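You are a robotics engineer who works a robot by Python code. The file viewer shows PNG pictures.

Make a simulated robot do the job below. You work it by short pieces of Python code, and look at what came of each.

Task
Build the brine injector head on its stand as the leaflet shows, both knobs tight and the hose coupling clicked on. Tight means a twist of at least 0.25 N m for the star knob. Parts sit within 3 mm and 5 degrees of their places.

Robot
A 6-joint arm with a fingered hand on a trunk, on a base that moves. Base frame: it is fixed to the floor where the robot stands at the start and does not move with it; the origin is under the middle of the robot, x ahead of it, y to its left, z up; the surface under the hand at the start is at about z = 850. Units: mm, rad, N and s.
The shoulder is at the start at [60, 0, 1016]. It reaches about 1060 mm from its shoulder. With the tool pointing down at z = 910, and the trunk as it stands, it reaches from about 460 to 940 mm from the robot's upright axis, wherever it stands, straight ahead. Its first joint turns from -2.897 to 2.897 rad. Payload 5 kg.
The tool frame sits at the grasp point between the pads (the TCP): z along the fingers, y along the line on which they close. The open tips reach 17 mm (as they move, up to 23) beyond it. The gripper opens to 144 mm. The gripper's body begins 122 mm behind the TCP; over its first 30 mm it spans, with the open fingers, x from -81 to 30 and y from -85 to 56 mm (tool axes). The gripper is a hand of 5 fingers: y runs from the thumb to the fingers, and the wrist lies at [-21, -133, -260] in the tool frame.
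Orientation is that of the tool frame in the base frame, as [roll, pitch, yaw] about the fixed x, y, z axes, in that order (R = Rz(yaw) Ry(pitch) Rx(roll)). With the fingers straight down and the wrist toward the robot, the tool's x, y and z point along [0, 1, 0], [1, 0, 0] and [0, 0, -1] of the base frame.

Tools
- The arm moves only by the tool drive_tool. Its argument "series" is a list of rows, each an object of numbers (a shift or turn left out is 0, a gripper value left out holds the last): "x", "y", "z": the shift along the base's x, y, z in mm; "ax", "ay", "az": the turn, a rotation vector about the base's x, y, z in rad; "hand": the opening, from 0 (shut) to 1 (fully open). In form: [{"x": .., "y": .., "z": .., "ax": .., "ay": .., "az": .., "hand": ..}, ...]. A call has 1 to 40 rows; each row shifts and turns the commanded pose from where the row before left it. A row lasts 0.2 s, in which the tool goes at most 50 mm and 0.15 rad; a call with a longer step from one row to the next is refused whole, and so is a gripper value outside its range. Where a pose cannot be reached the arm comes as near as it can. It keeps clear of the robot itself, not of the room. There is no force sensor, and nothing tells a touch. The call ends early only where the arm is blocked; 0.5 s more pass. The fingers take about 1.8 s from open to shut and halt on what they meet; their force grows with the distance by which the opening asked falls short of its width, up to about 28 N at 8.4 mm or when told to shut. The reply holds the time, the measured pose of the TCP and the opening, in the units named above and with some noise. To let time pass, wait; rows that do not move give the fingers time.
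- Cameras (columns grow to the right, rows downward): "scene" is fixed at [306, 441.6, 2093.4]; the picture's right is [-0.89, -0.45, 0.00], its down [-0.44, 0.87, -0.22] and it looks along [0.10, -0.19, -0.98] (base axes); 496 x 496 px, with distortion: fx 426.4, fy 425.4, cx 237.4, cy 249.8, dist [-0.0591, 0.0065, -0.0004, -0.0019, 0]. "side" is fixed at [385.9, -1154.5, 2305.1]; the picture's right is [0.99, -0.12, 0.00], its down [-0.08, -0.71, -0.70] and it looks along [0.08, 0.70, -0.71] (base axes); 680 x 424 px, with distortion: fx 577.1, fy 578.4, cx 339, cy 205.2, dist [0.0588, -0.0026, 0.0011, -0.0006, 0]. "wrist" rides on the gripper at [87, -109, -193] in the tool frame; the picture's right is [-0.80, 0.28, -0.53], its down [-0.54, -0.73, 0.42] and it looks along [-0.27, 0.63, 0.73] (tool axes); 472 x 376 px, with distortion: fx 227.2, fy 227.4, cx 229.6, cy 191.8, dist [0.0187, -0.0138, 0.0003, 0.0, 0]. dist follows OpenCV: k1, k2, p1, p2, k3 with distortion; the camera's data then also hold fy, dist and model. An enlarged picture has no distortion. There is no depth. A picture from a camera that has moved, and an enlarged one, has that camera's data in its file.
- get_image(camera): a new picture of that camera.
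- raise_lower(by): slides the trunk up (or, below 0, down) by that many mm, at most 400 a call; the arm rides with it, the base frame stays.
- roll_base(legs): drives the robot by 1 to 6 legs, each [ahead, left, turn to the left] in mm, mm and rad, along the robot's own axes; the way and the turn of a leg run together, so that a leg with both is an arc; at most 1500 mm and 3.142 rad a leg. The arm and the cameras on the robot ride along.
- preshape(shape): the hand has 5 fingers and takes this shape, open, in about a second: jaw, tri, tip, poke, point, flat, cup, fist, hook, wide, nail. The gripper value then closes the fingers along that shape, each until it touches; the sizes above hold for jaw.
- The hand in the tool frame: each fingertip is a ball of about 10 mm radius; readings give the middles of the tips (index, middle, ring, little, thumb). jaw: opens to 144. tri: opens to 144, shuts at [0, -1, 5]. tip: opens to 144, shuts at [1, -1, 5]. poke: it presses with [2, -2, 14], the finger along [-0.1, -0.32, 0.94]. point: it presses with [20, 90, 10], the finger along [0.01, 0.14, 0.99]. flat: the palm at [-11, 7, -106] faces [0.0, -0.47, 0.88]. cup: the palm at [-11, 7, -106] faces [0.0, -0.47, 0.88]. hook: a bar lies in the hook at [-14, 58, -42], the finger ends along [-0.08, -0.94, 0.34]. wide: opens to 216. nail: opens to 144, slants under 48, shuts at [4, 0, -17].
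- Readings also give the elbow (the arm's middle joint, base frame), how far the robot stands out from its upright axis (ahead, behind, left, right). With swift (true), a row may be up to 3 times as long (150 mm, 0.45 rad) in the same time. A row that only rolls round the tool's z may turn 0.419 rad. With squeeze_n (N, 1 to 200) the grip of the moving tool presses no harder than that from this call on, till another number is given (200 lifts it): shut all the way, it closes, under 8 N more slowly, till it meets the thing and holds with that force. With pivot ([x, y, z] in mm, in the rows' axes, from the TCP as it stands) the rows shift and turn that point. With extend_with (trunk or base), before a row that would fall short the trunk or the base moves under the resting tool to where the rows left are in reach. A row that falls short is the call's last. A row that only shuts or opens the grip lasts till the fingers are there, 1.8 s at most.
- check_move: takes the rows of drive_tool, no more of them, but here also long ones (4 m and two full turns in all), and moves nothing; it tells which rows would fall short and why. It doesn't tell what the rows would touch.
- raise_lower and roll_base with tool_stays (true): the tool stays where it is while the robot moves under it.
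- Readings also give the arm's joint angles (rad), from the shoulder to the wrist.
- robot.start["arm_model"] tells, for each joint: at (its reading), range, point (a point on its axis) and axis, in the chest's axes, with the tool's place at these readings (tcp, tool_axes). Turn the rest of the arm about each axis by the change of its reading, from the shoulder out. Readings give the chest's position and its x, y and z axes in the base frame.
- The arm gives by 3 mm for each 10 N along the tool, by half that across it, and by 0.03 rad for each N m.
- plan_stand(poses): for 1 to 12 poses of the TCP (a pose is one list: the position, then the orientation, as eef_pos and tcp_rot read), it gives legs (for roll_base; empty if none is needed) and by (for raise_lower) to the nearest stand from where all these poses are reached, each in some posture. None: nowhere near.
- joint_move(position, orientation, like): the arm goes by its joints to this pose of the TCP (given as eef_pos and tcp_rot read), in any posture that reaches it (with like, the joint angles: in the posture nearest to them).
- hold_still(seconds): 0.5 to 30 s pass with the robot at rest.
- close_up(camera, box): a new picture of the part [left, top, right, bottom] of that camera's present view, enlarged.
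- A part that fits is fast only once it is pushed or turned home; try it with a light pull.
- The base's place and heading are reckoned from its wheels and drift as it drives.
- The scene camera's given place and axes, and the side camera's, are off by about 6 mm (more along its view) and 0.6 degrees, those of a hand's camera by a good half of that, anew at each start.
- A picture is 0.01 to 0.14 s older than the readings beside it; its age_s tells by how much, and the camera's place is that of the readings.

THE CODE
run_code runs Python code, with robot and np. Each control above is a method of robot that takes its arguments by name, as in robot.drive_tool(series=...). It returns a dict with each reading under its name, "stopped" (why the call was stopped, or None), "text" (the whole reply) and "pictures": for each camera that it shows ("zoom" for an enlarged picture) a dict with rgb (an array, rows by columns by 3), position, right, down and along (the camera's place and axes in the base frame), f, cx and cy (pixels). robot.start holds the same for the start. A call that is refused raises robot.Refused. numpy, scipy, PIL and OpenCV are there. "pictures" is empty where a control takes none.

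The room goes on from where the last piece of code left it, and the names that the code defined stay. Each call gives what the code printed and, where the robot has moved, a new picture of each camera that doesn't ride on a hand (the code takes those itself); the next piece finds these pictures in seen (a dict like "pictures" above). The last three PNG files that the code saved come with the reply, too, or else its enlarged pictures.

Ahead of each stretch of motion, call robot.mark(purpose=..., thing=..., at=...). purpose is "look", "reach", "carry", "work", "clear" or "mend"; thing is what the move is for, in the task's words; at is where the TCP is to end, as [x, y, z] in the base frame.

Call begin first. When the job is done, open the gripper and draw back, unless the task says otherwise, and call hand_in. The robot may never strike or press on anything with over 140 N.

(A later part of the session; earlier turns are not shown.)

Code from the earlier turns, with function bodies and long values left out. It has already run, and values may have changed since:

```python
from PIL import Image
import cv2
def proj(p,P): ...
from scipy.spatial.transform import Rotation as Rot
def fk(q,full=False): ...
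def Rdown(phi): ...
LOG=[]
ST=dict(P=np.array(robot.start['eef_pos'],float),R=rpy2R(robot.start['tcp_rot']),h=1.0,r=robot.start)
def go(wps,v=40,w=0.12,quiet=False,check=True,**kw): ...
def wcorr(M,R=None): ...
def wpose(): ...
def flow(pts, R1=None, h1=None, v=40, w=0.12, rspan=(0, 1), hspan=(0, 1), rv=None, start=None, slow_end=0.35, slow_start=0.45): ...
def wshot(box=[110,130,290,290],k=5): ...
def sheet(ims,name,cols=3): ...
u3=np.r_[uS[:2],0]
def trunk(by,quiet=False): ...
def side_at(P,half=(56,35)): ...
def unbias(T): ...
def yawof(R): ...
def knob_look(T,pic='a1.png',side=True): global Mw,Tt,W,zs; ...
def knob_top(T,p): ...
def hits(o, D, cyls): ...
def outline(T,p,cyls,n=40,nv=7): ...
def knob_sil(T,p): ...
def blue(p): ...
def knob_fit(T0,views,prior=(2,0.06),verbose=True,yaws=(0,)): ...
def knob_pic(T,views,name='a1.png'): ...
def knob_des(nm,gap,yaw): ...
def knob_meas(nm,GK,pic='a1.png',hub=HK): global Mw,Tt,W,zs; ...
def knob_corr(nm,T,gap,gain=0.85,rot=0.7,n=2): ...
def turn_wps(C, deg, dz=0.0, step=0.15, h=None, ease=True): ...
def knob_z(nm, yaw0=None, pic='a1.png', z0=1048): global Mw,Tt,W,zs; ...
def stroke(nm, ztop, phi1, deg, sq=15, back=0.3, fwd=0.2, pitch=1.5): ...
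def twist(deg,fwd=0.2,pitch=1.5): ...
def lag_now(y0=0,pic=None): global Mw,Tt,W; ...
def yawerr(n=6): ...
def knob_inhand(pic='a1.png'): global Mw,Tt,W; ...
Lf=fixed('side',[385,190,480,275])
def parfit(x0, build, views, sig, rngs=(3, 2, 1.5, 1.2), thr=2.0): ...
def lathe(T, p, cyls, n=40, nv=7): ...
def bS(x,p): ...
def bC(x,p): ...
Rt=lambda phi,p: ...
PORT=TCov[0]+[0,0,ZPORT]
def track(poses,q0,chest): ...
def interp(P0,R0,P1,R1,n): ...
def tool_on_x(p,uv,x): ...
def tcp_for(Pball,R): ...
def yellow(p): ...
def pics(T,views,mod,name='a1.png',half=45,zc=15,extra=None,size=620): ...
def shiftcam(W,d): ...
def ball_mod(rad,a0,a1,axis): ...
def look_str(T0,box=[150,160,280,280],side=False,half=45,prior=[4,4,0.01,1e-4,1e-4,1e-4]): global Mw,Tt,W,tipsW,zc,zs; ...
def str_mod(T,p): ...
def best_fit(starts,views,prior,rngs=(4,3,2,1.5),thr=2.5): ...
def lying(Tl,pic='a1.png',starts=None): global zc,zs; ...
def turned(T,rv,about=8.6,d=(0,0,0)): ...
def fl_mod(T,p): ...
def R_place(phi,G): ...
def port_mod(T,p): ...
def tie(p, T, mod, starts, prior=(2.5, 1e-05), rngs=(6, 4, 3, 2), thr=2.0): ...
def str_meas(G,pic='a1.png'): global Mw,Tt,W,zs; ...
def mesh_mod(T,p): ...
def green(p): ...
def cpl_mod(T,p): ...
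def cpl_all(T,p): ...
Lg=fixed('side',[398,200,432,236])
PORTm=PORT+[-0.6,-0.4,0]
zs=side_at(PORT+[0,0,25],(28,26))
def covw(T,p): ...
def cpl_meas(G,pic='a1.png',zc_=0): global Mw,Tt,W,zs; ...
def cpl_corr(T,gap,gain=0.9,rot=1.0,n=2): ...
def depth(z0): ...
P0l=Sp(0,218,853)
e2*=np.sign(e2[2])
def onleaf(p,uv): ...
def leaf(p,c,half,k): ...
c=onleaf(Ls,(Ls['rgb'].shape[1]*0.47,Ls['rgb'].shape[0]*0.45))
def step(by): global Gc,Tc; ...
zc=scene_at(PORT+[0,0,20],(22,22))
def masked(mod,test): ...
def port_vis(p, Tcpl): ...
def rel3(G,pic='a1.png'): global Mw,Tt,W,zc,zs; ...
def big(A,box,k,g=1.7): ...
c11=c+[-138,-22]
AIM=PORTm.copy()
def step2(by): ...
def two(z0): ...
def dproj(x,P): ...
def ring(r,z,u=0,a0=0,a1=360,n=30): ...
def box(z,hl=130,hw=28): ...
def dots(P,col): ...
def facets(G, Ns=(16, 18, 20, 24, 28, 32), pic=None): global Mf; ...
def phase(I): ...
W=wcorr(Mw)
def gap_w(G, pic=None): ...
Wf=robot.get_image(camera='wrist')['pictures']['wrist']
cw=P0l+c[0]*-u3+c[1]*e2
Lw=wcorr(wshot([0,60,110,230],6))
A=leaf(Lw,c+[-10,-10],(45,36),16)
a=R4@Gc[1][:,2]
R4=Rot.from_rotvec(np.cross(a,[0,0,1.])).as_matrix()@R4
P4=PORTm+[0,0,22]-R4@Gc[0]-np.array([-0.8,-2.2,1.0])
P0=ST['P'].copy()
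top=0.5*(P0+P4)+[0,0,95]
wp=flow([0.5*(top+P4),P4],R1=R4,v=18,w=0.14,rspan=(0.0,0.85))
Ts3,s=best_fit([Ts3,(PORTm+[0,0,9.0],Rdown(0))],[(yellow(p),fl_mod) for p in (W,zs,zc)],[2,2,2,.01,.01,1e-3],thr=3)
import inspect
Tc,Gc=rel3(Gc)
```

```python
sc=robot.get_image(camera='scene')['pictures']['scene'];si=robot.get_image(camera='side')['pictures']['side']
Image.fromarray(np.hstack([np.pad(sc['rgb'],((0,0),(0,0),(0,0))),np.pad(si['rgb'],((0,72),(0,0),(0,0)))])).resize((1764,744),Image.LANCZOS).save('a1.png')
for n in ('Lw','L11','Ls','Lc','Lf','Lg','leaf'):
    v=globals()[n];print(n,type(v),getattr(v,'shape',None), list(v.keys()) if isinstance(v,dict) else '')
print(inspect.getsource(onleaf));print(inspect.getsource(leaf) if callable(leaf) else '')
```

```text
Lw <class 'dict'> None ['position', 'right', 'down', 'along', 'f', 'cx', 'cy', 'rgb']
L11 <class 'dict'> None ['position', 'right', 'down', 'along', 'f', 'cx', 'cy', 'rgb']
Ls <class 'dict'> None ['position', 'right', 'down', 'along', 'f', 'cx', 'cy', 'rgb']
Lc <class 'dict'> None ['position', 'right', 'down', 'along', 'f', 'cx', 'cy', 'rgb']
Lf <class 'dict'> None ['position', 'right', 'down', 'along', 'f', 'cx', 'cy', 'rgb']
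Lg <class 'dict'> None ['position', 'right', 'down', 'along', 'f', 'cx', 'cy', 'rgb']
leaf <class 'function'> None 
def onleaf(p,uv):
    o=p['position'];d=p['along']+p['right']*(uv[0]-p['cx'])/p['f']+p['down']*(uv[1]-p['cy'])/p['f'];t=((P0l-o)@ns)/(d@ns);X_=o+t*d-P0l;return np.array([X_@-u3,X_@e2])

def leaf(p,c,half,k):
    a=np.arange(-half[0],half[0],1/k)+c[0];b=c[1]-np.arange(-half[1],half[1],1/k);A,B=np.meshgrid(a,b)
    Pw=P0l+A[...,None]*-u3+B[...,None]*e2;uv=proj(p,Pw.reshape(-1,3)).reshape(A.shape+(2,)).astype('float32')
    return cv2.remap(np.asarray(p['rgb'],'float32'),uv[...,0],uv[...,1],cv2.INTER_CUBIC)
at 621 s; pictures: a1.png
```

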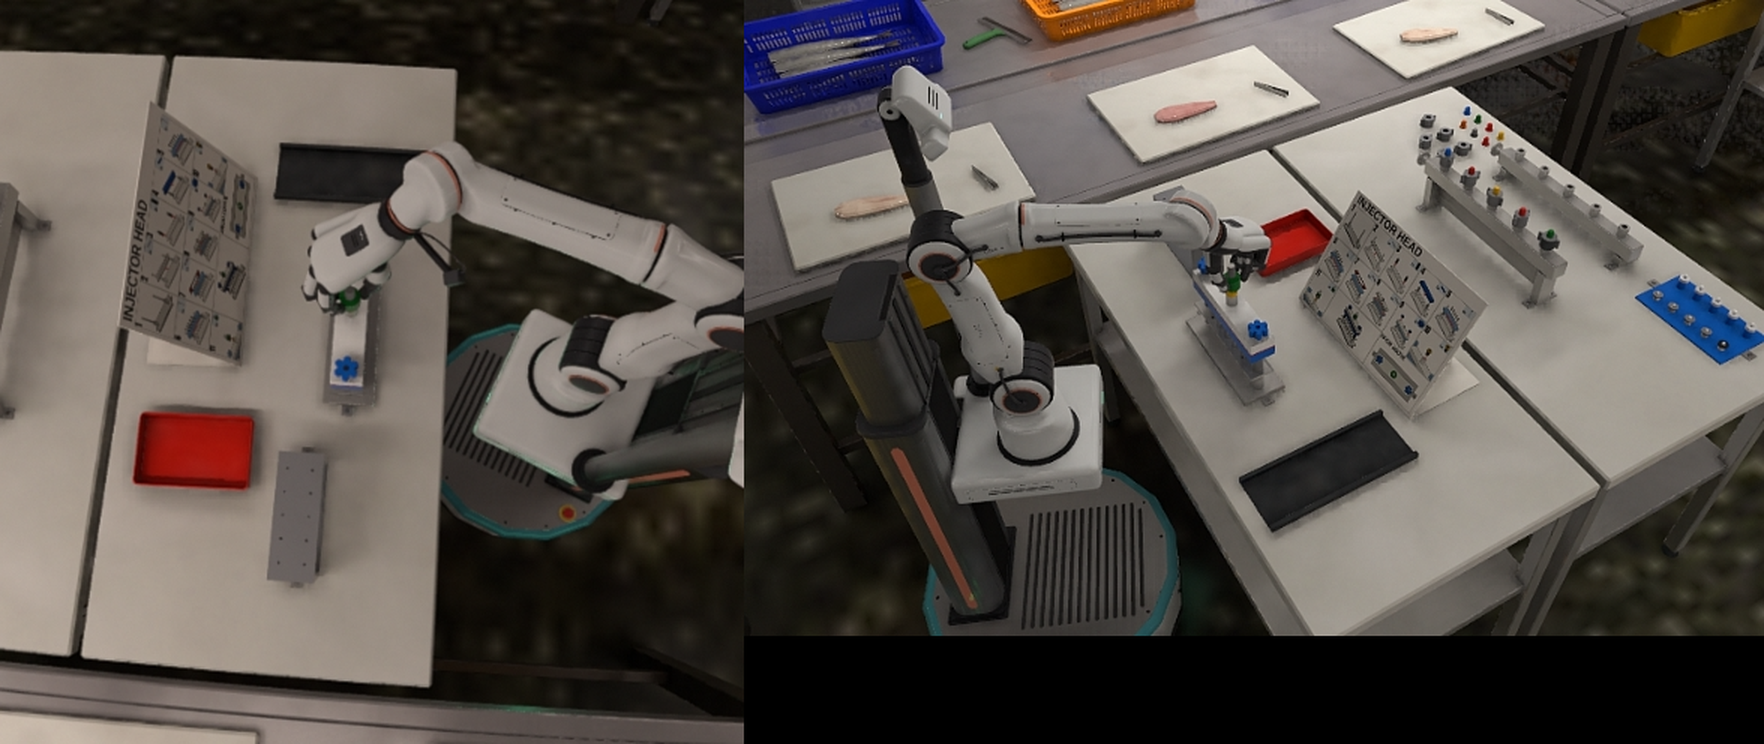

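```python
ims=[]
for n in ('Lw','L11','Ls','Lc','Lf','Lg'):
    p=globals()[n];print(n,p['rgb'].shape,p['position'].round(0) if hasattr(p['position'],'round') else p['position'],round(p['f']))
print(c11)
Image.fromarray(np.asarray(Lw['rgb'],'uint8')).resize((1200,int(1200*Lw['rgb'].shape[0]/Lw['rgb'].shape[1])),Image.LANCZOS).save('a1.png')
Image.fromarray(np.asarray(Lf['rgb'],'uint8')).save('a2.png')
Image.fromarray(np.asarray(Lg['rgb'],'uint8')).save('a3.png')
```

```text
Lw (1019, 664, 3) [ 537.  263. 1247.] 1363
L11 (227, 239, 3) [  386. -1151.  2306.] 3463
Ls (358, 335, 3) [  386. -1151.  2306.] 3463
Lc (242, 193, 3) [ 305.  446. 2094.] 2558
Lf (508, 567, 3) [  386. -1151.  2306.] 3463
Lg (215, 203, 3) [  386. -1151.  2306.] 3463
[-35.84  56.41]
at 621 s; pictures: a1.png, a2.png, a3.png
```

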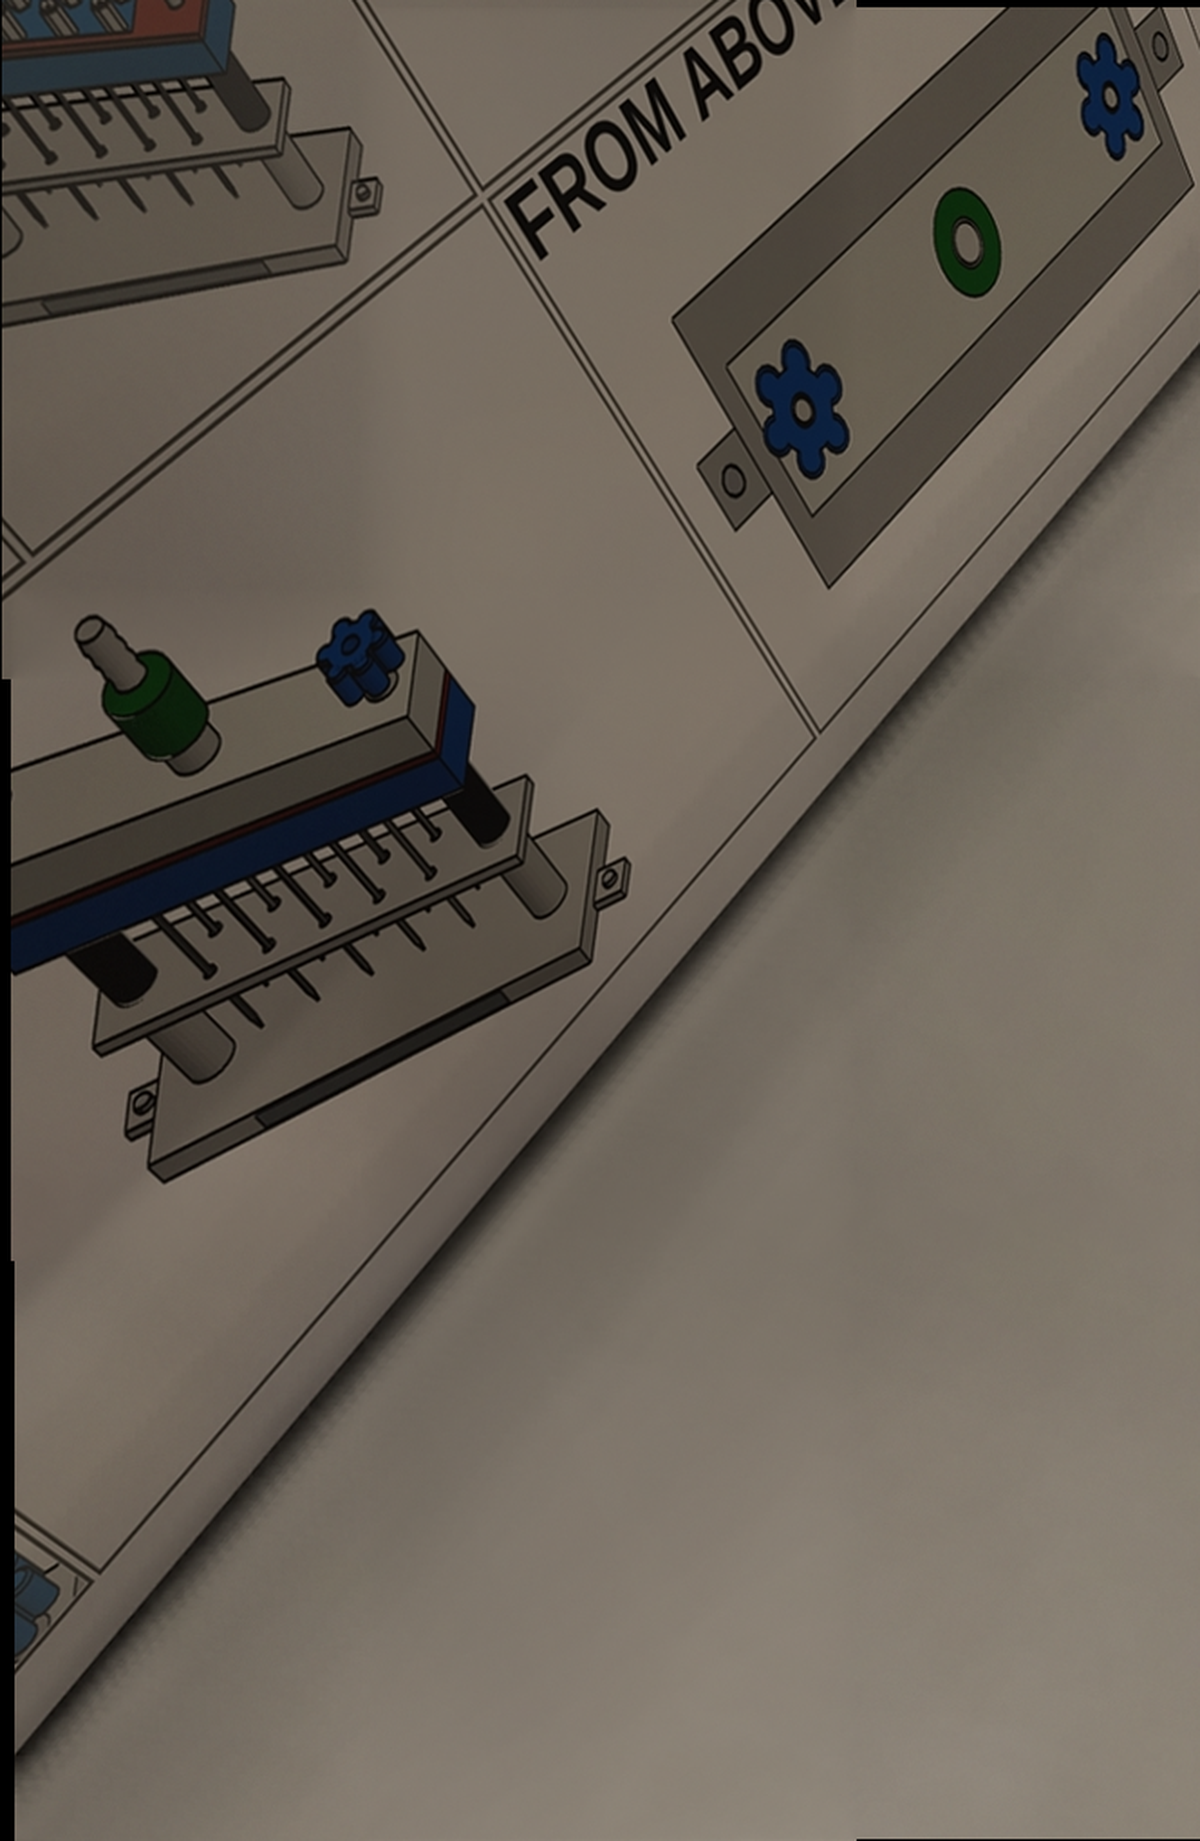

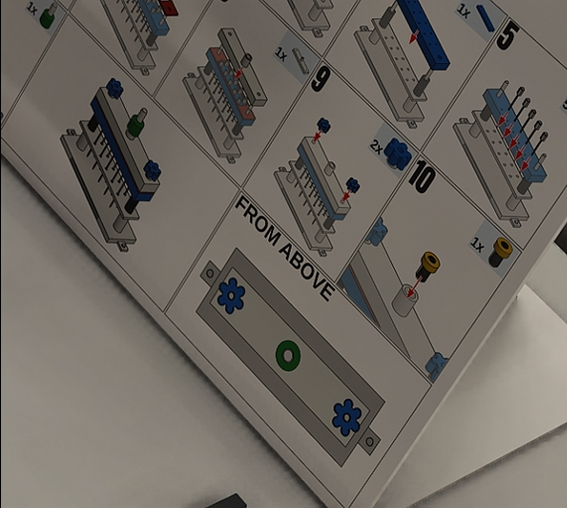

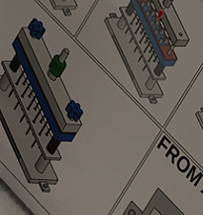

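```python
robot.mark(purpose='mend',thing='hose coupling',at=[float(x) for x in ST['P']+[-0.6,-0.6,-32]])
AIM=PORTm+[-0.15,-0.3,0]
cpl_corr(Tc,12.5,gain=0.7,rot=0,n=2)
Tc,Gc=rel3(Gc)
```

```text
tie [ 0.5   1.35 -2.44] [0.86] 77; tie [-0.02  0.55  0.2 ] [0.94] 94; tie [-0.52  0.76 -0.03] [0.85] 41; 
 [0.65 0.69 0.67] rim-port xyz [-0.34  0.3  12.79] tilt [ 1.  -0.9] in hand [ 2.4 -3.3 18.5]
at 621 s; pictures: scene, side, a1.png
```

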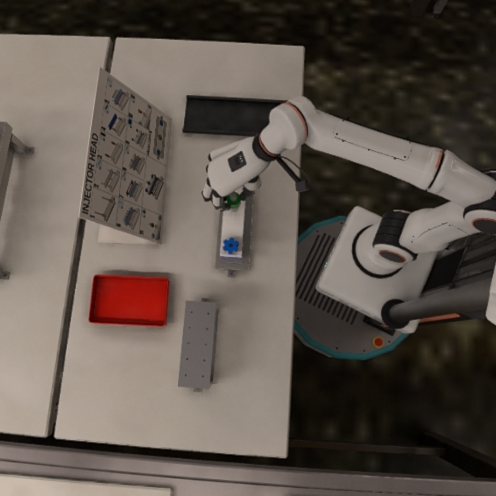

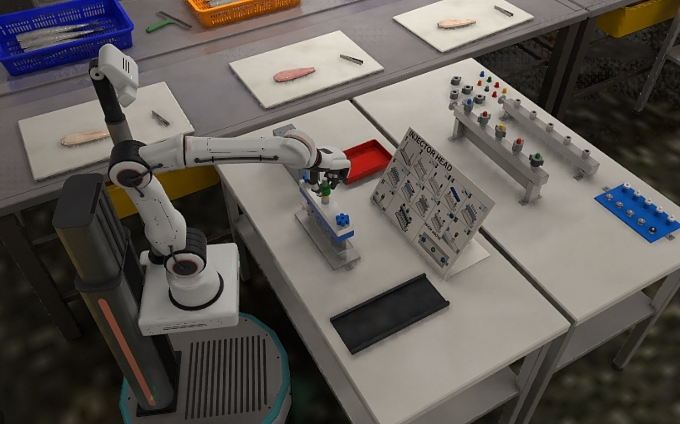

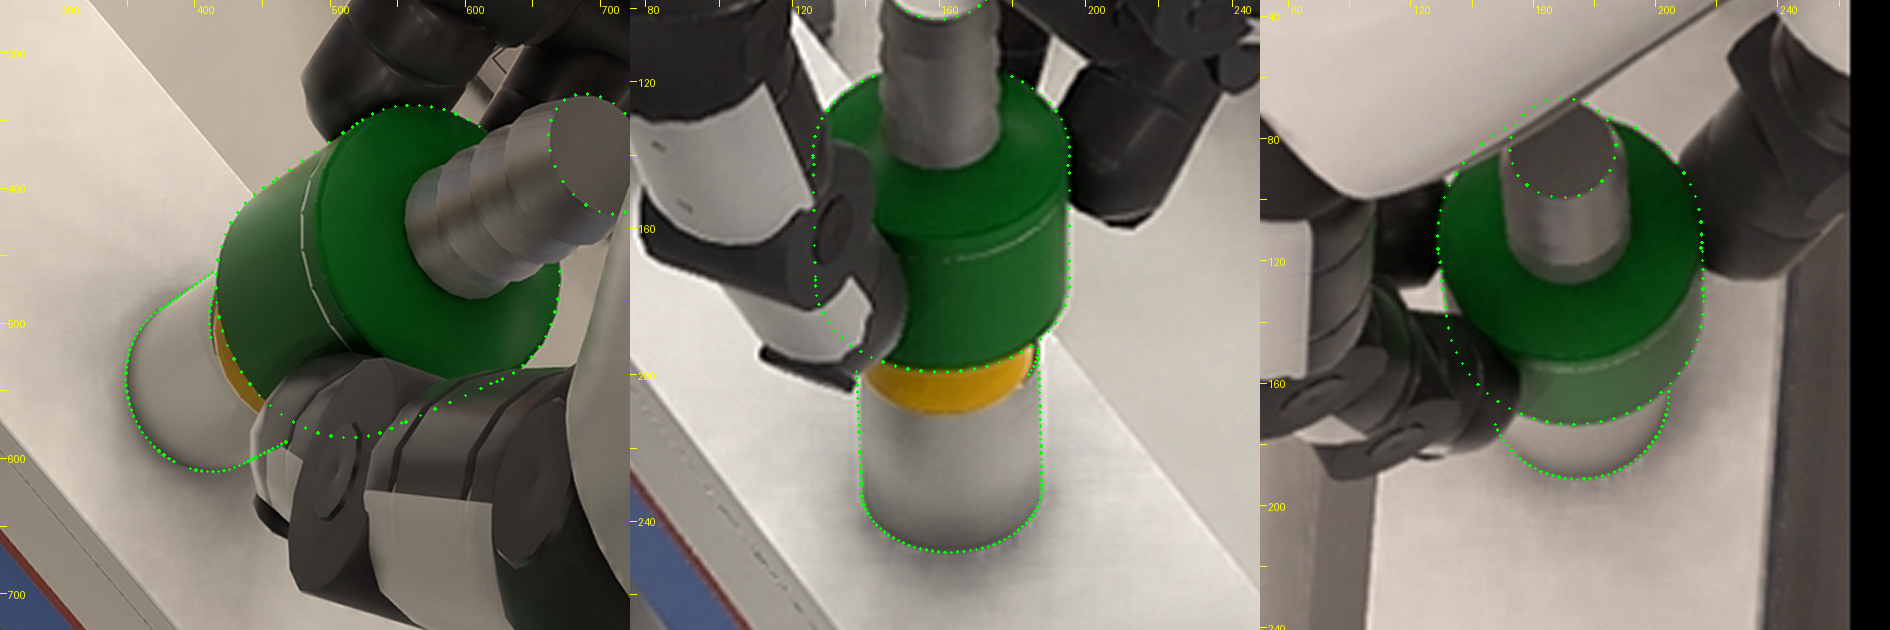

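```python
ZC0=ST['P'][2]-(Tc[0][2]-PORT[2]);d=depth(12.5);CUR=[(d,d,0,0)]
robot.mark(purpose='work',thing='hose coupling',at=[float(x) for x in ST['P']+[0,0,-26]])
trunk(-18.5,quiet=True);d=depth(-6);CUR.append((ST['P'][2]-ZC0,d,0,0))
for by in (-3,-2.5,-2.5):
    step2(by)
zs=side_at(PORT+[0,0,10],(24,24));Mw=wshot([130,160,280,310],6)
sheet([Image.fromarray(np.asarray(zs['rgb'],'uint8')).resize((700,700),Image.LANCZOS),Image.fromarray(np.asarray(Mw['rgb'],'uint8')).resize((700,700),Image.LANCZOS)],'a1.png')
```

```text
rim depth 12.65 score 0.73 commanded 12.79 give -0.14
rim depth -6.49 score 0.73 commanded -5.71 give -0.78
rim depth -8.65 score 0.67 commanded -8.71 give 0.06
rim depth -11.64 score 0.68 commanded -11.21 give -0.43
rim depth -13.94 score 0.84 commanded -13.71 give -0.23
at 624 s; pictures: scene, side, a1.png
```

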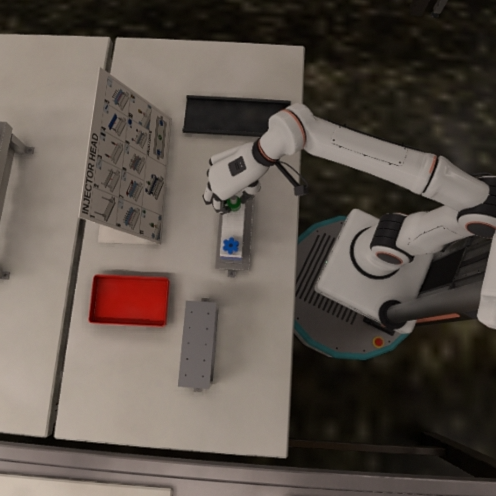

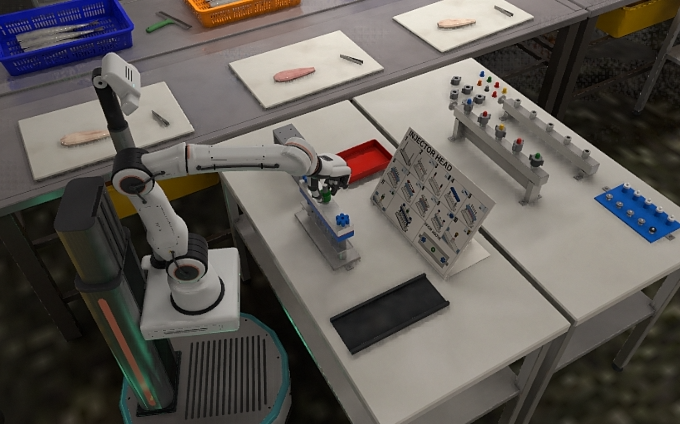

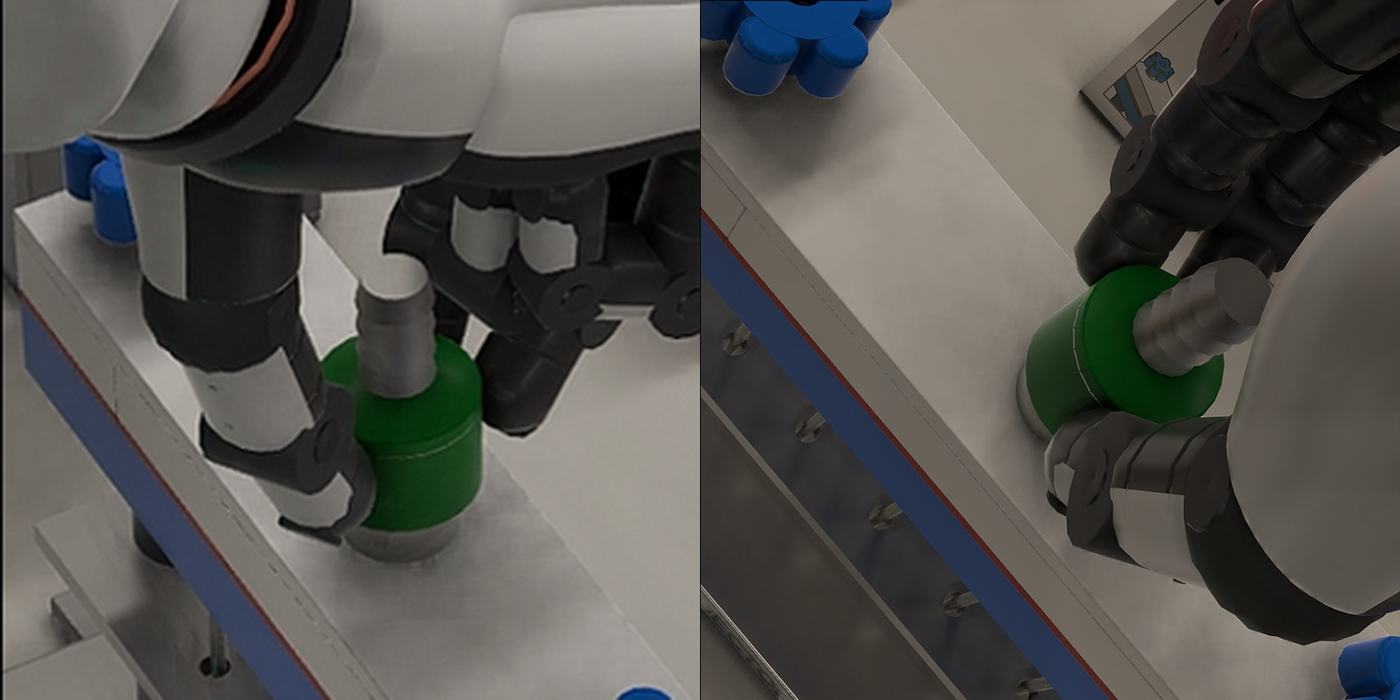

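```python
def rd():
    return np.mean([wpose()[0][2] for _ in range(6)])-ST['P'][2]
print('read-cmd',round(rd(),2))
step2(-6.5);print('read-cmd',round(rd(),2))
robot.hold_still(seconds=1.0)
for by in (3.5,2.0,1.2,1.2):
    step2(by);print('read-cmd',round(rd(),2),'chest',ST['r']['chest position'][2])
```

```text
read-cmd 0.98
rim depth -14.05 score 0.78 commanded -20.21 give 6.15
read-cmd 4.11
rim depth -13.74 score 0.78 commanded -16.71 give 2.97
read-cmd 0.22 chest 960.0
rim depth -13.75 score 0.8 commanded -14.71 give 0.96
read-cmd -1.49 chest 959.8
rim depth -13.75 score 0.82 commanded -13.51 give -0.25
read-cmd -1.78 chest 964.3
rim depth -13.02 score 0.82 commanded -12.31 give -0.71
read-cmd -1.62 chest 964.3
at 629 s; pictures: scene, side, 4695_zoom.png, 4705_zoom.png, 4715_zoom.png
```

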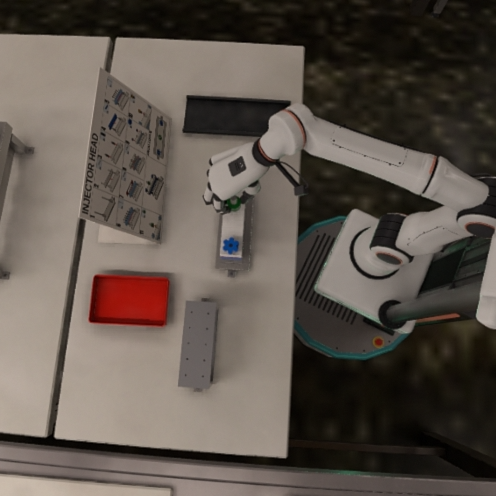

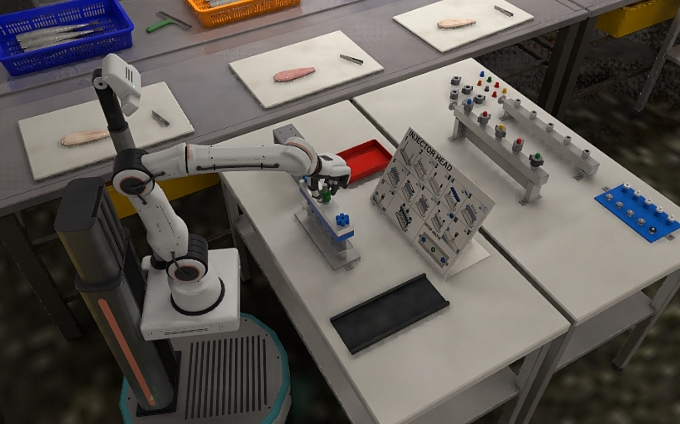

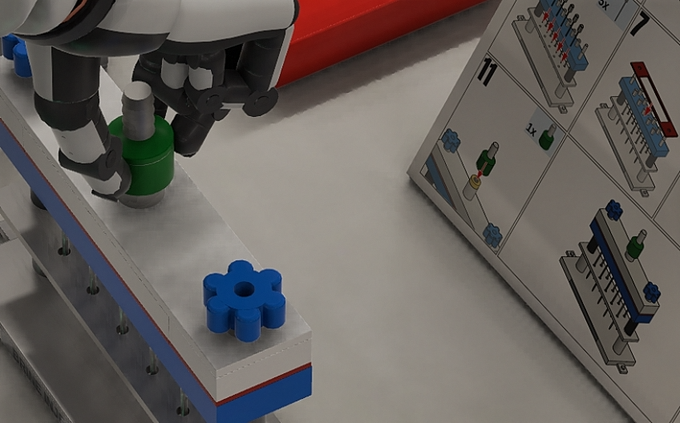

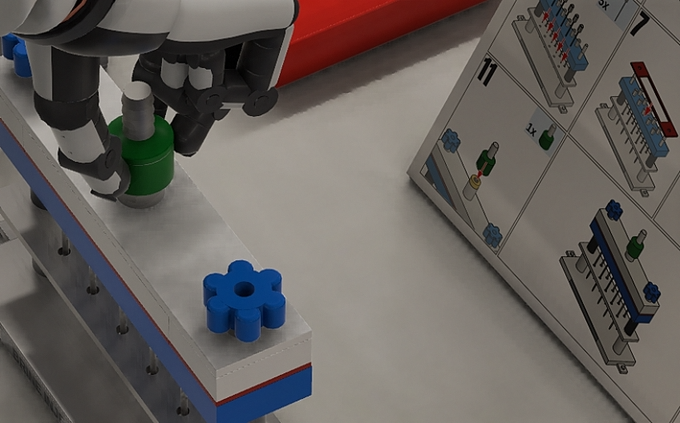

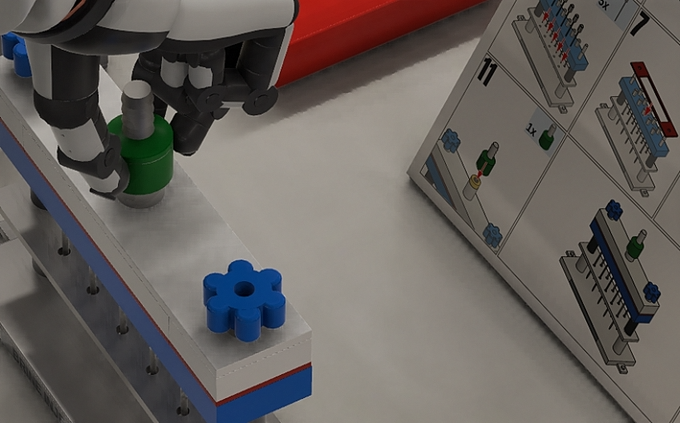

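```python
for L in LOG[-12:]:
    print(L['t'],'cmd',L['cP'].round(1),'P-cmd',(L['P']-L['cP']).round(1),'fk z',fk(L['q'])[0].round(1),'chest-cmd',round(L['chest'][2]-L['cP'][2],1),'q',L['q'],'tips z',[t[2] for t in L['tips']][0:2],L['tips'][4],L['w'])
Tc,Gc2=cpl_meas(Gc)
print(gap_w(Gc2))
```

```text
618.4 cmd [ 487.7  136.  1184.7] P-cmd [ 2.  -3.9 -0.7] fk z [488.1 129.9 195.1] chest-cmd -194.2 q [-0.396, -0.339, 0.0, 1.74, -0.705, 1.381, 0.134] tips z [5.4, 4.6] [0.6, -27.0, 3.7] 24.8
620.6 cmd [ 489.6  137.6 1086.8] P-cmd [ 1.6 -4.1 -0.7] fk z [489.8 132.2  95. ] chest-cmd -96.3 q [-0.049, -0.293, 0.0, 1.957, 0.197, 1.19, -1.23] tips z [5.4, 4.6] [0.6, -27.0, 3.7] 26.0
621.5 cmd [ 489.   137.1 1080.1] P-cmd [ 1.4 -4.2 -1.9] fk z [489.8 131.6  88.1] chest-cmd -89.6 q [-0.047, -0.293, 0.0, 1.974, 0.209, 1.173, -1.236] tips z [5.4, 4.6] [0.6, -27.0, 3.7] 26.3
622.4 cmd [ 489.   137.1 1061.6] P-cmd [ 1.9 -3.2 -1.6] fk z [489.6 131.8  87. ] chest-cmd -87.6 q [-0.047, -0.295, 0.0, 1.979, 0.213, 1.168, -1.237] tips z [5.4, 4.6] [0.6, -27.0, 3.7] 26.3
623.2 cmd [ 489.   137.1 1058.6] P-cmd [ 0.4 -3.9 -1.8] fk z [489.3 131.4  86.7] chest-cmd -89.3 q [-0.047, -0.295, 0.0, 1.979, 0.211, 1.169, -1.237] tips z [5.4, 4.6] [0.6, -27.0, 3.7] 26.3
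624.0 cmd [ 489.   137.1 1056.1] P-cmd [ 0.7 -3.3 -2.9] fk z [489.6 131.6  89. ] chest-cmd -89.1 q [-0.047, -0.295, 0.0, 1.974, 0.209, 1.173, -1.234] tips z [5.4, 4.6] [0.6, -27.0, 3.7] 26.3
624.4 cmd [ 489.   137.1 1053.6] P-cmd [ 0.5 -3.6 -1.7] fk z [489.9 130.8  86.9] chest-cmd -86.5 q [-0.045, -0.295, 0.0, 1.979, 0.213, 1.168, -1.239] tips z [5.4, 4.6] [0.6, -27.0, 3.7] 26.1
625.2 cmd [ 489.   137.1 1047.1] P-cmd [ 0.4 -2.7  3.8] fk z [489.9 131.6  94.2] chest-cmd -89.8 q [-0.047, -0.298, 0.0, 1.965, 0.204, 1.18, -1.23] tips z [5.4, 4.6] [-1.1, -26.0, 4.4] 26.7
626.9 cmd [ 489.   137.1 1050.6] P-cmd [ 0.4 -2.4  0.6] fk z [489.7 131.6  91. ] chest-cmd -90.6 q [-0.047, -0.295, 0.0, 1.969, 0.206, 1.178, -1.234] tips z [5.4, 4.6] [-1.1, -26.0, 4.4] 26.1
627.5 cmd [ 489.   137.1 1052.6] P-cmd [ 1.2 -3.9  0.3] fk z [489.3 132.2  92. ] chest-cmd -92.8 q [-0.047, -0.295, 0.0, 1.967, 0.206, 1.182, -1.234] tips z [5.4, 4.6] [-0.3, -26.1, 3.2] 25.8
628.3 cmd [ 489.   137.1 1053.8] P-cmd [ 1.  -3.9 -0.8] fk z [489.2 131.6  88.8] chest-cmd -89.5 q [-0.047, -0.295, 0.0, 1.974, 0.208, 1.175, -1.236] tips z [5.4, 4.6] [-0.2, -27.2, 4.4] 25.8
629.1 cmd [ 489.   137.1 1055. ] P-cmd [-0.1 -3.3 -1.8] fk z [489.4 131.3  89.6] chest-cmd -90.7 q [-0.047, -0.295, 0.0, 1.972, 0.206, 1.176, -1.234] tips z [5.4, 4.6] [0.9, -26.4, 4.2] 24.6
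wrist tie [-1.11  1.85  1.01] [0.93]
[0.44 0.78] rim-port xyz [ -0.25  -0.47 -13.03] rim-aim [-0.1  -0.17] tilt x,y deg [0.6 0.3] in hand [ 1.1 -2.5 20.6] [0.4 2.2] tool-cmd [-0.9 -2.3 -0.6] read-cmd [ 0.2 -4.2 -1.6]
   gap 14.35 in hand [ 1.6 -3.2 19. ] read z-cmd -1.62 cmd z 1055.0
14.350000000000033
at 629 s; pictures: a1.png
```

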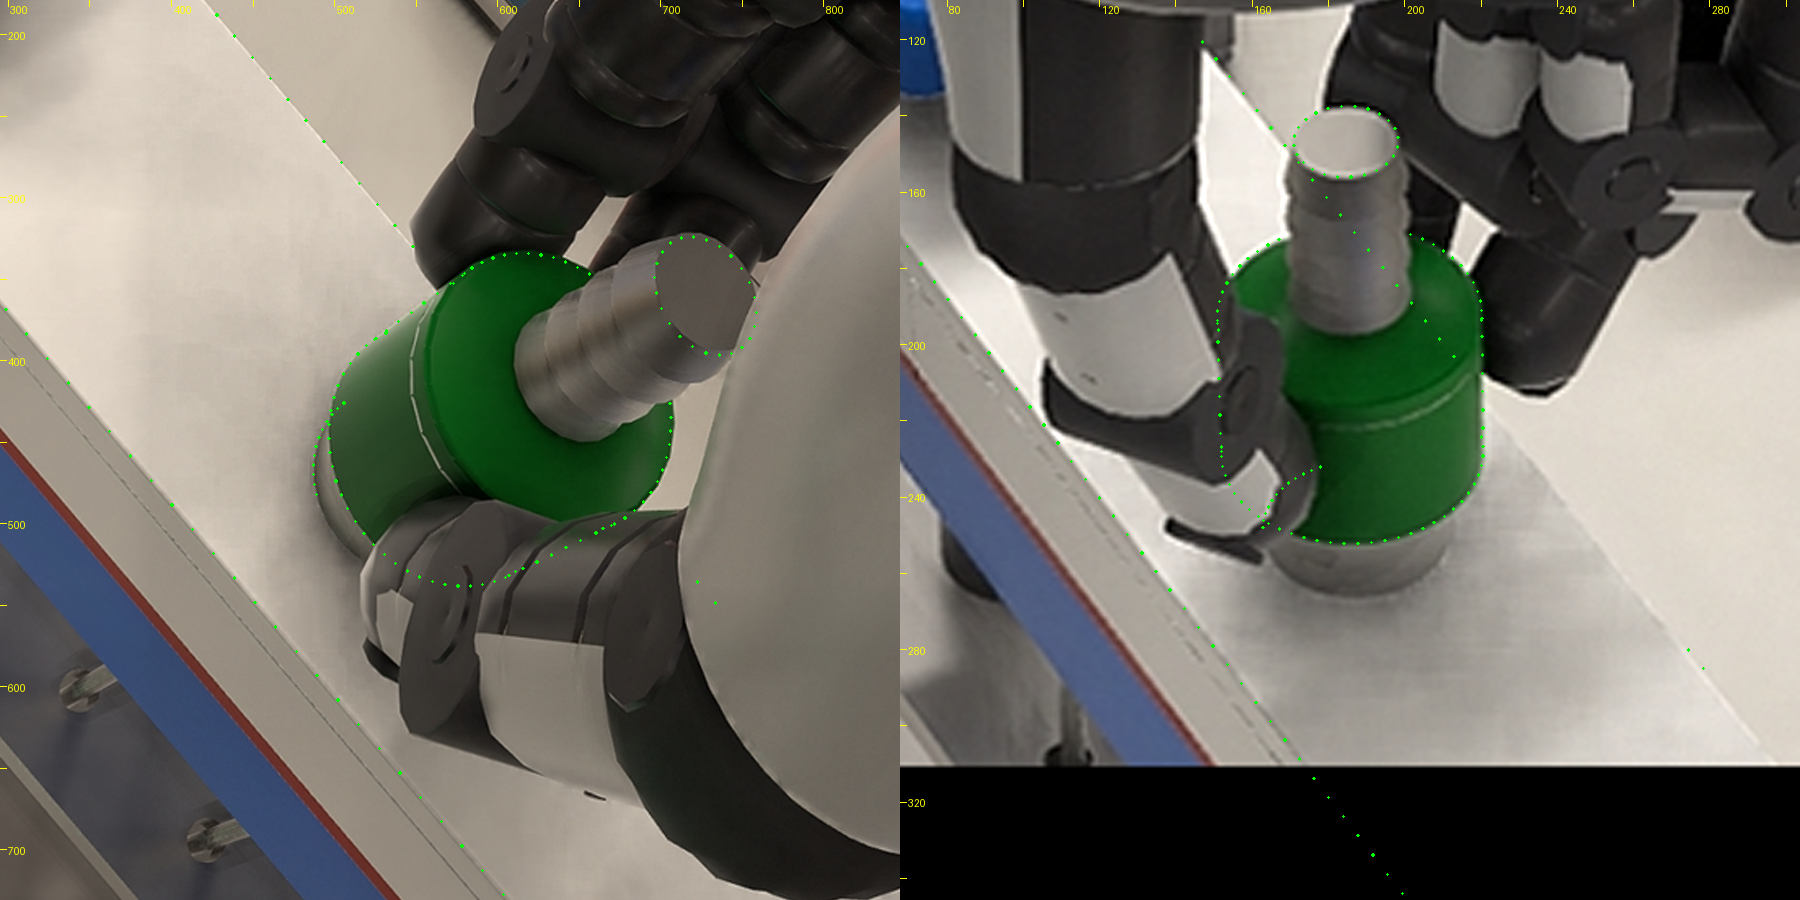

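```python
g=step2(1.5)
if g>-1.3: g=step2(1.5)
for L in LOG[-3:]:
    print(L['t'],'P-cmd',(L['P']-L['cP']).round(1),'fk z',fk(L['q'])[0].round(1))
Image.fromarray(np.asarray(side_at(PORT+[0,0,10],(20,20))['rgb'],'uint8')).save('a1.png')
```

```text
rim depth -11.92 score 0.73 commanded -10.81 give -1.11
rim depth -10.97 score 0.83 commanded -9.31 give -1.66
629.1 P-cmd [-0.1 -3.3 -1.8] fk z [489.4 131.3  89.6]
629.9 P-cmd [ 1.2 -4.2 -1.9] fk z [489.6 131.6  88.9]
630.4 P-cmd [ 0.3 -4.8 -2. ] fk z [489.2 131.8  90.7]
at 630 s; pictures: scene, side, a1.png
```

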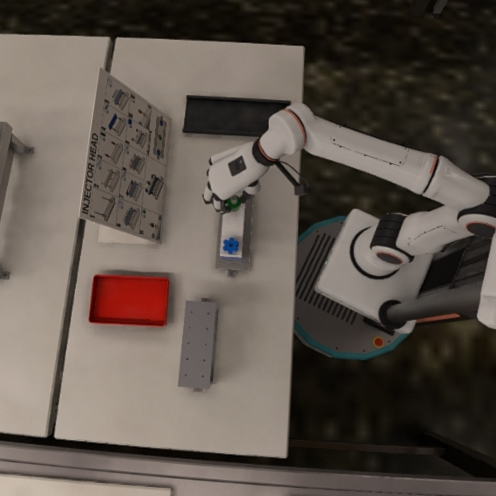

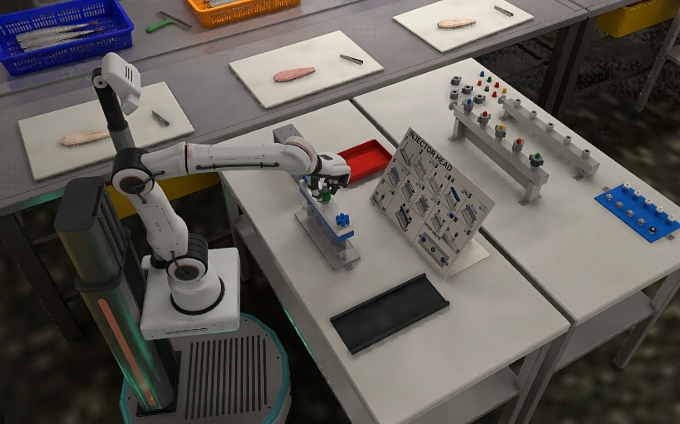

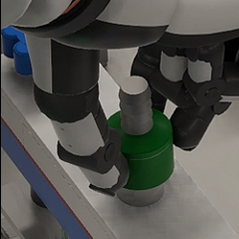

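```python
def cu6(camera,box):
    return robot.close_up(camera=camera,box=[int(x) for x in box])['pictures']['zoom']
def snap():
    a=cu6('side',[140,250,245,340]);b=cu6('side',[300,165,350,215]);c=wshot([130,160,280,310],6)
    return a,b,c
S1=snap()
print([s['rgb'].shape for s in S1],[s['f'] for s in S1])
sheet([Image.fromarray(np.asarray(s['rgb'],'uint8')) for s in S1],'a1.png')
```

```text
[(423, 680, 3), (423, 680, 3), (895, 897, 3)] [2731.6, 4897.0, 1363.1999999999998]
at 630 s; pictures: a1.png
```

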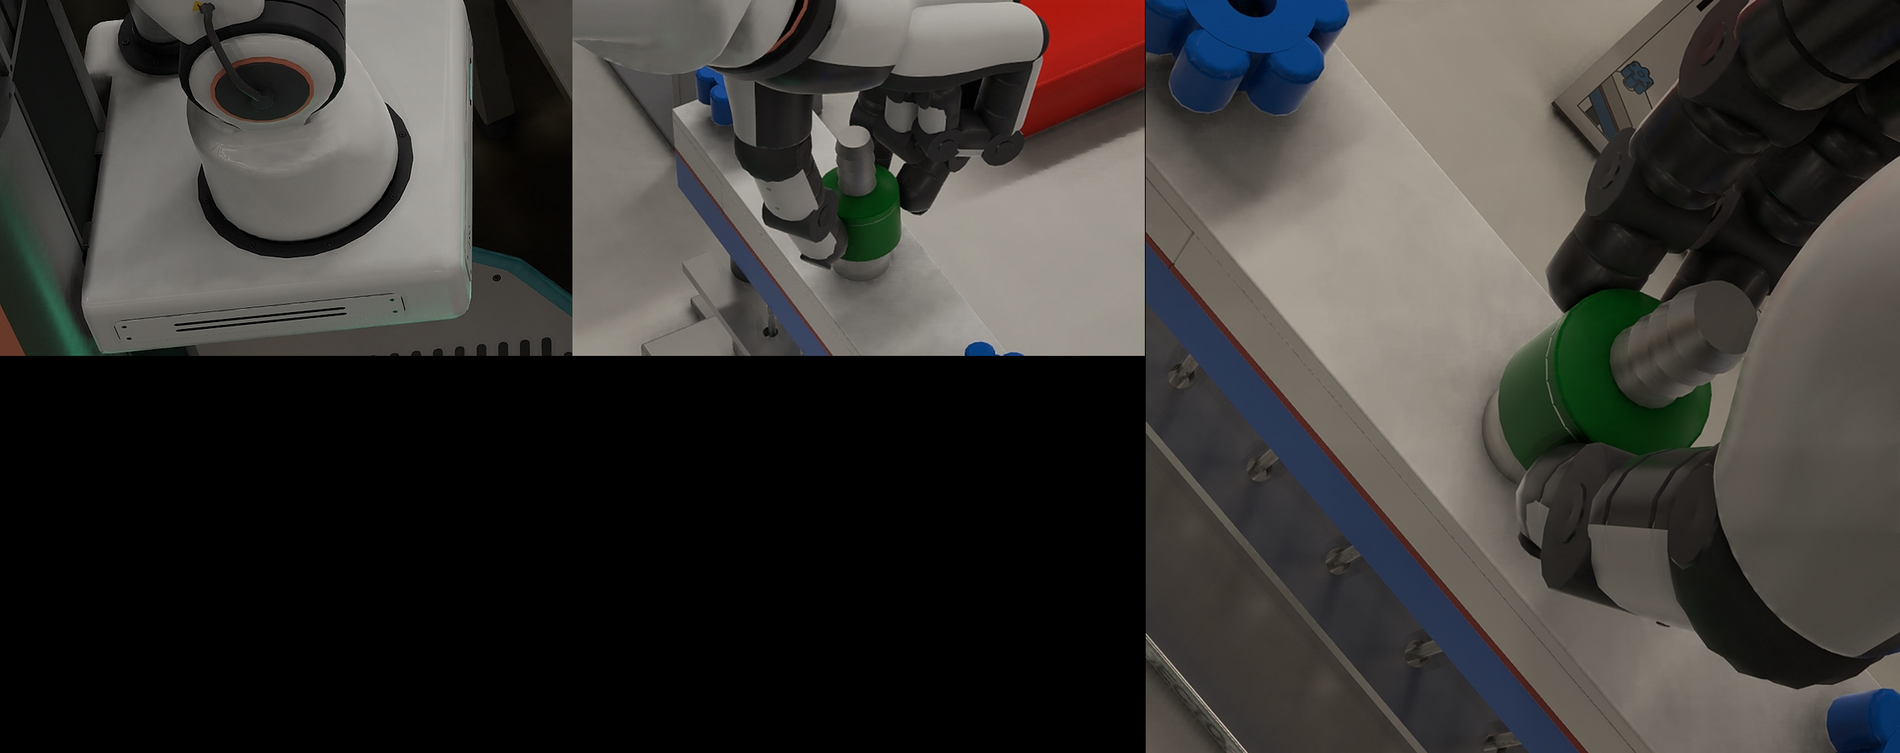

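```python
import os,glob
print(os.getcwd());fs=sorted(glob.glob('*_*.png'),key=lambda s:(len(s.split('_')[0]),s));print(len(fs));print(fs[-130:])
```

```text
/workdir/runs/start0
0
[]
at 630 s; pictures: none, as the robot has not moved
```

```python
def ecc(a,b,box):
    A=cv2.GaussianBlur(np.asarray(a['rgb'],'float32').mean(2),(0,0),1.2);B=cv2.GaussianBlur(np.asarray(b['rgb'],'float32').mean(2),(0,0),1.2)
    x0,y0,x1,y1=box;t=A[y0:y1,x0:x1];res=cv2.matchTemplate(B,t,cv2.TM_CCOEFF_NORMED);_,_,_,loc=cv2.minMaxLoc(res)
    w=np.float32([[1,0,loc[0]],[0,1,loc[1]]])
    cc,w=cv2.findTransformECC(t,B,w,cv2.MOTION_TRANSLATION,(3,100,1e-6),None,1)
    return w[:,2]-[x0,y0],cc
def dzs(a,b,box,P):
    s,cc=ecc(a,b,box);J=proj(a,np.array(P)+[0,0,1.])[0]-proj(a,np.array(P,float))[0];return float(s@J/(J@J)),cc
def cmp(Sa,Sb):
    ch=dzs(Sa[0],Sb[0],(150,355,470,400),[40,-130,ST['r']['chest position'][2]-150])
    hd=dzs(Sa[1],Sb[1],(200,20,330,170),PORT+[-20,-20,90])
    cp=dzs(Sa[1],Sb[1],(335,215,380,300),PORT+[0,-18,0])
    sp=dzs(Sa[1],Sb[1],(316,150,352,200),PORT+[0,0,45])
    ih=ecc(Sa[2],Sb[2],(560,350,700,470))
    print('trunk %.2f (%.3f) hand %.2f (%.3f) body %.2f (%.3f) spigot %.2f (%.3f)'%(ch+hd+cp+sp),'in-hand px',ih[0].round(2))
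    return ch[0],hd[0],cp[0]
print(proj(S1[0],np.array([40,-130,ST['r']['chest position'][2]-150.])))
cmp(S1,snap())
step2(-2.2);S2=snap();cmp(S1,S2)
sheet([Image.fromarray(np.asarray(s['rgb'],'uint8')) for s in S2],'a1.png')
```

```text
[[303.47 335.25]]
trunk 0.00 (1.000) hand 0.00 (1.000) body 0.00 (1.000) spigot -0.01 (1.000) in-hand px [0.02 0.04]
rim depth -12.61 score 0.84 commanded -11.51 give -1.1
trunk -0.09 (0.999) hand -2.05 (0.991) body -1.68 (0.990) spigot -1.51 (0.988) in-hand px [ 2.96 -1.99]
at 631 s; pictures: scene, side, a1.png
```

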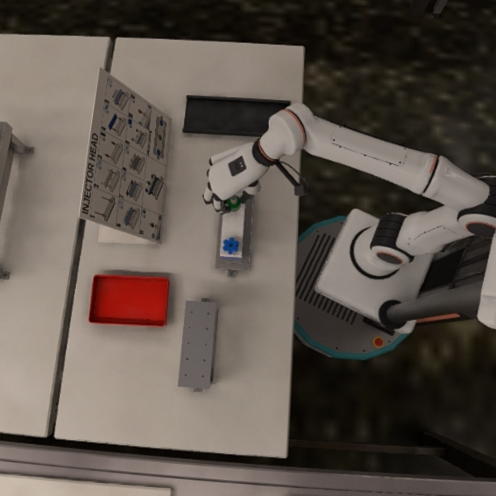

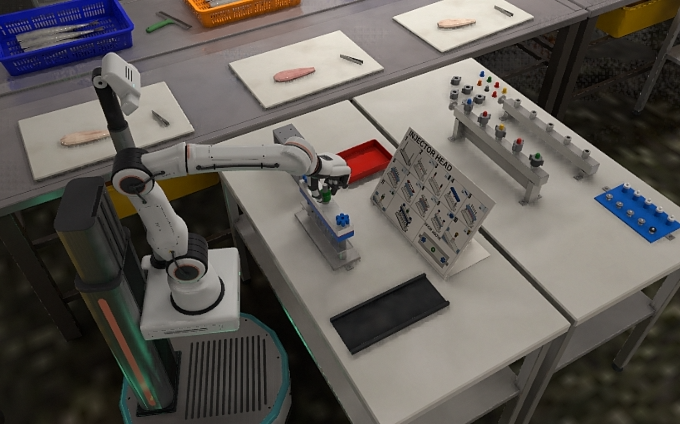

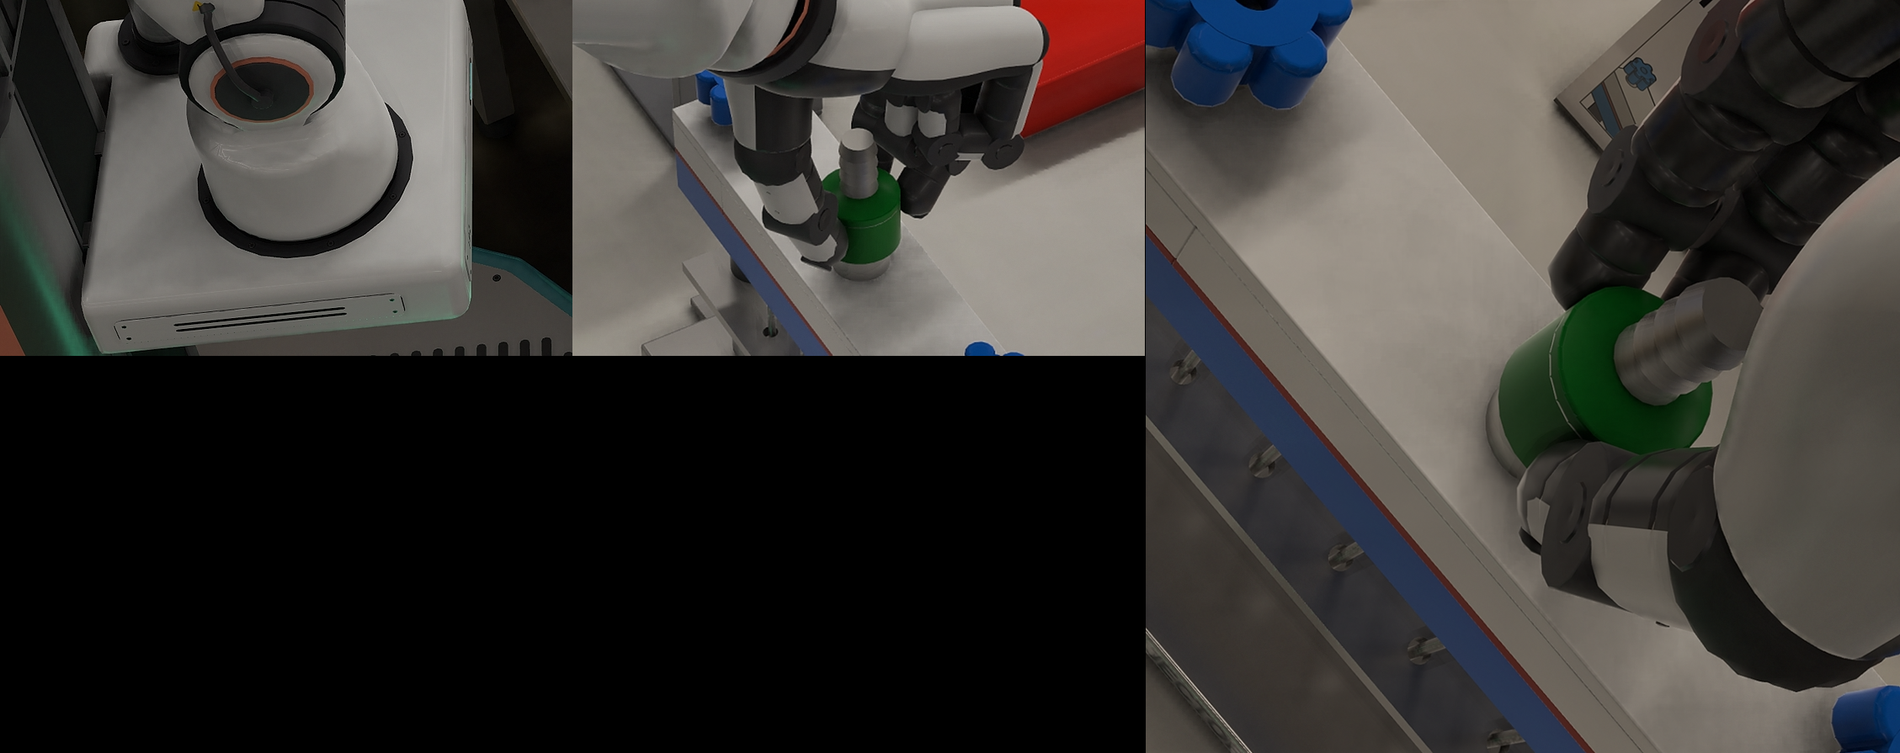

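```python
P0_=ST['P'].copy()
robot.mark(purpose='mend',thing='hose coupling',at=[float(x) for x in P0_+[0,0,26]])
go([dict(P=P0_+[0,0,-1],h=0.27,n=2),dict(P=P0_+[0,0,26],h=0.27,n=3)],squeeze_n=14)
S3=snap();d=depth(-13.7)
sheet([Image.fromarray(np.asarray(s['rgb'],'uint8')) for s in S3[1:]],'a1.png')
```

```text
check: every row is in reach
fingertips at the last pose, as now bent (base frame): [[495.0, 157.0, 1074.0], [514.0, 139.0, 1075.0], [509.0, 102.0, 1172.0], [519.0, 88.0, 1179.0], [471.0, 115.0, 1075.0]]
t 633.3 stopped None P [ 488.4  132.7 1080.4] err [-0.61 -4.39 -1.36] rot err mrad [ 4.5  -3.2  -7.37] w 39.5
  tips [[12.9, 29.7, 6.1], [-13.3, 28.8, 5.2], [-34.7, -9.1, -79.1], [-51.0, -11.7, -87.4], [0.5, -31.5, 4.6]] q [-0.045, -0.297, 0.0, 1.915, 0.169, 1.239, -1.222] chest [-0.0, 0.5, 965.0]
rim depth -13.0 score 0.89 commanded 14.49 give -27.49
at 633 s; pictures: scene, side, a1.png
```

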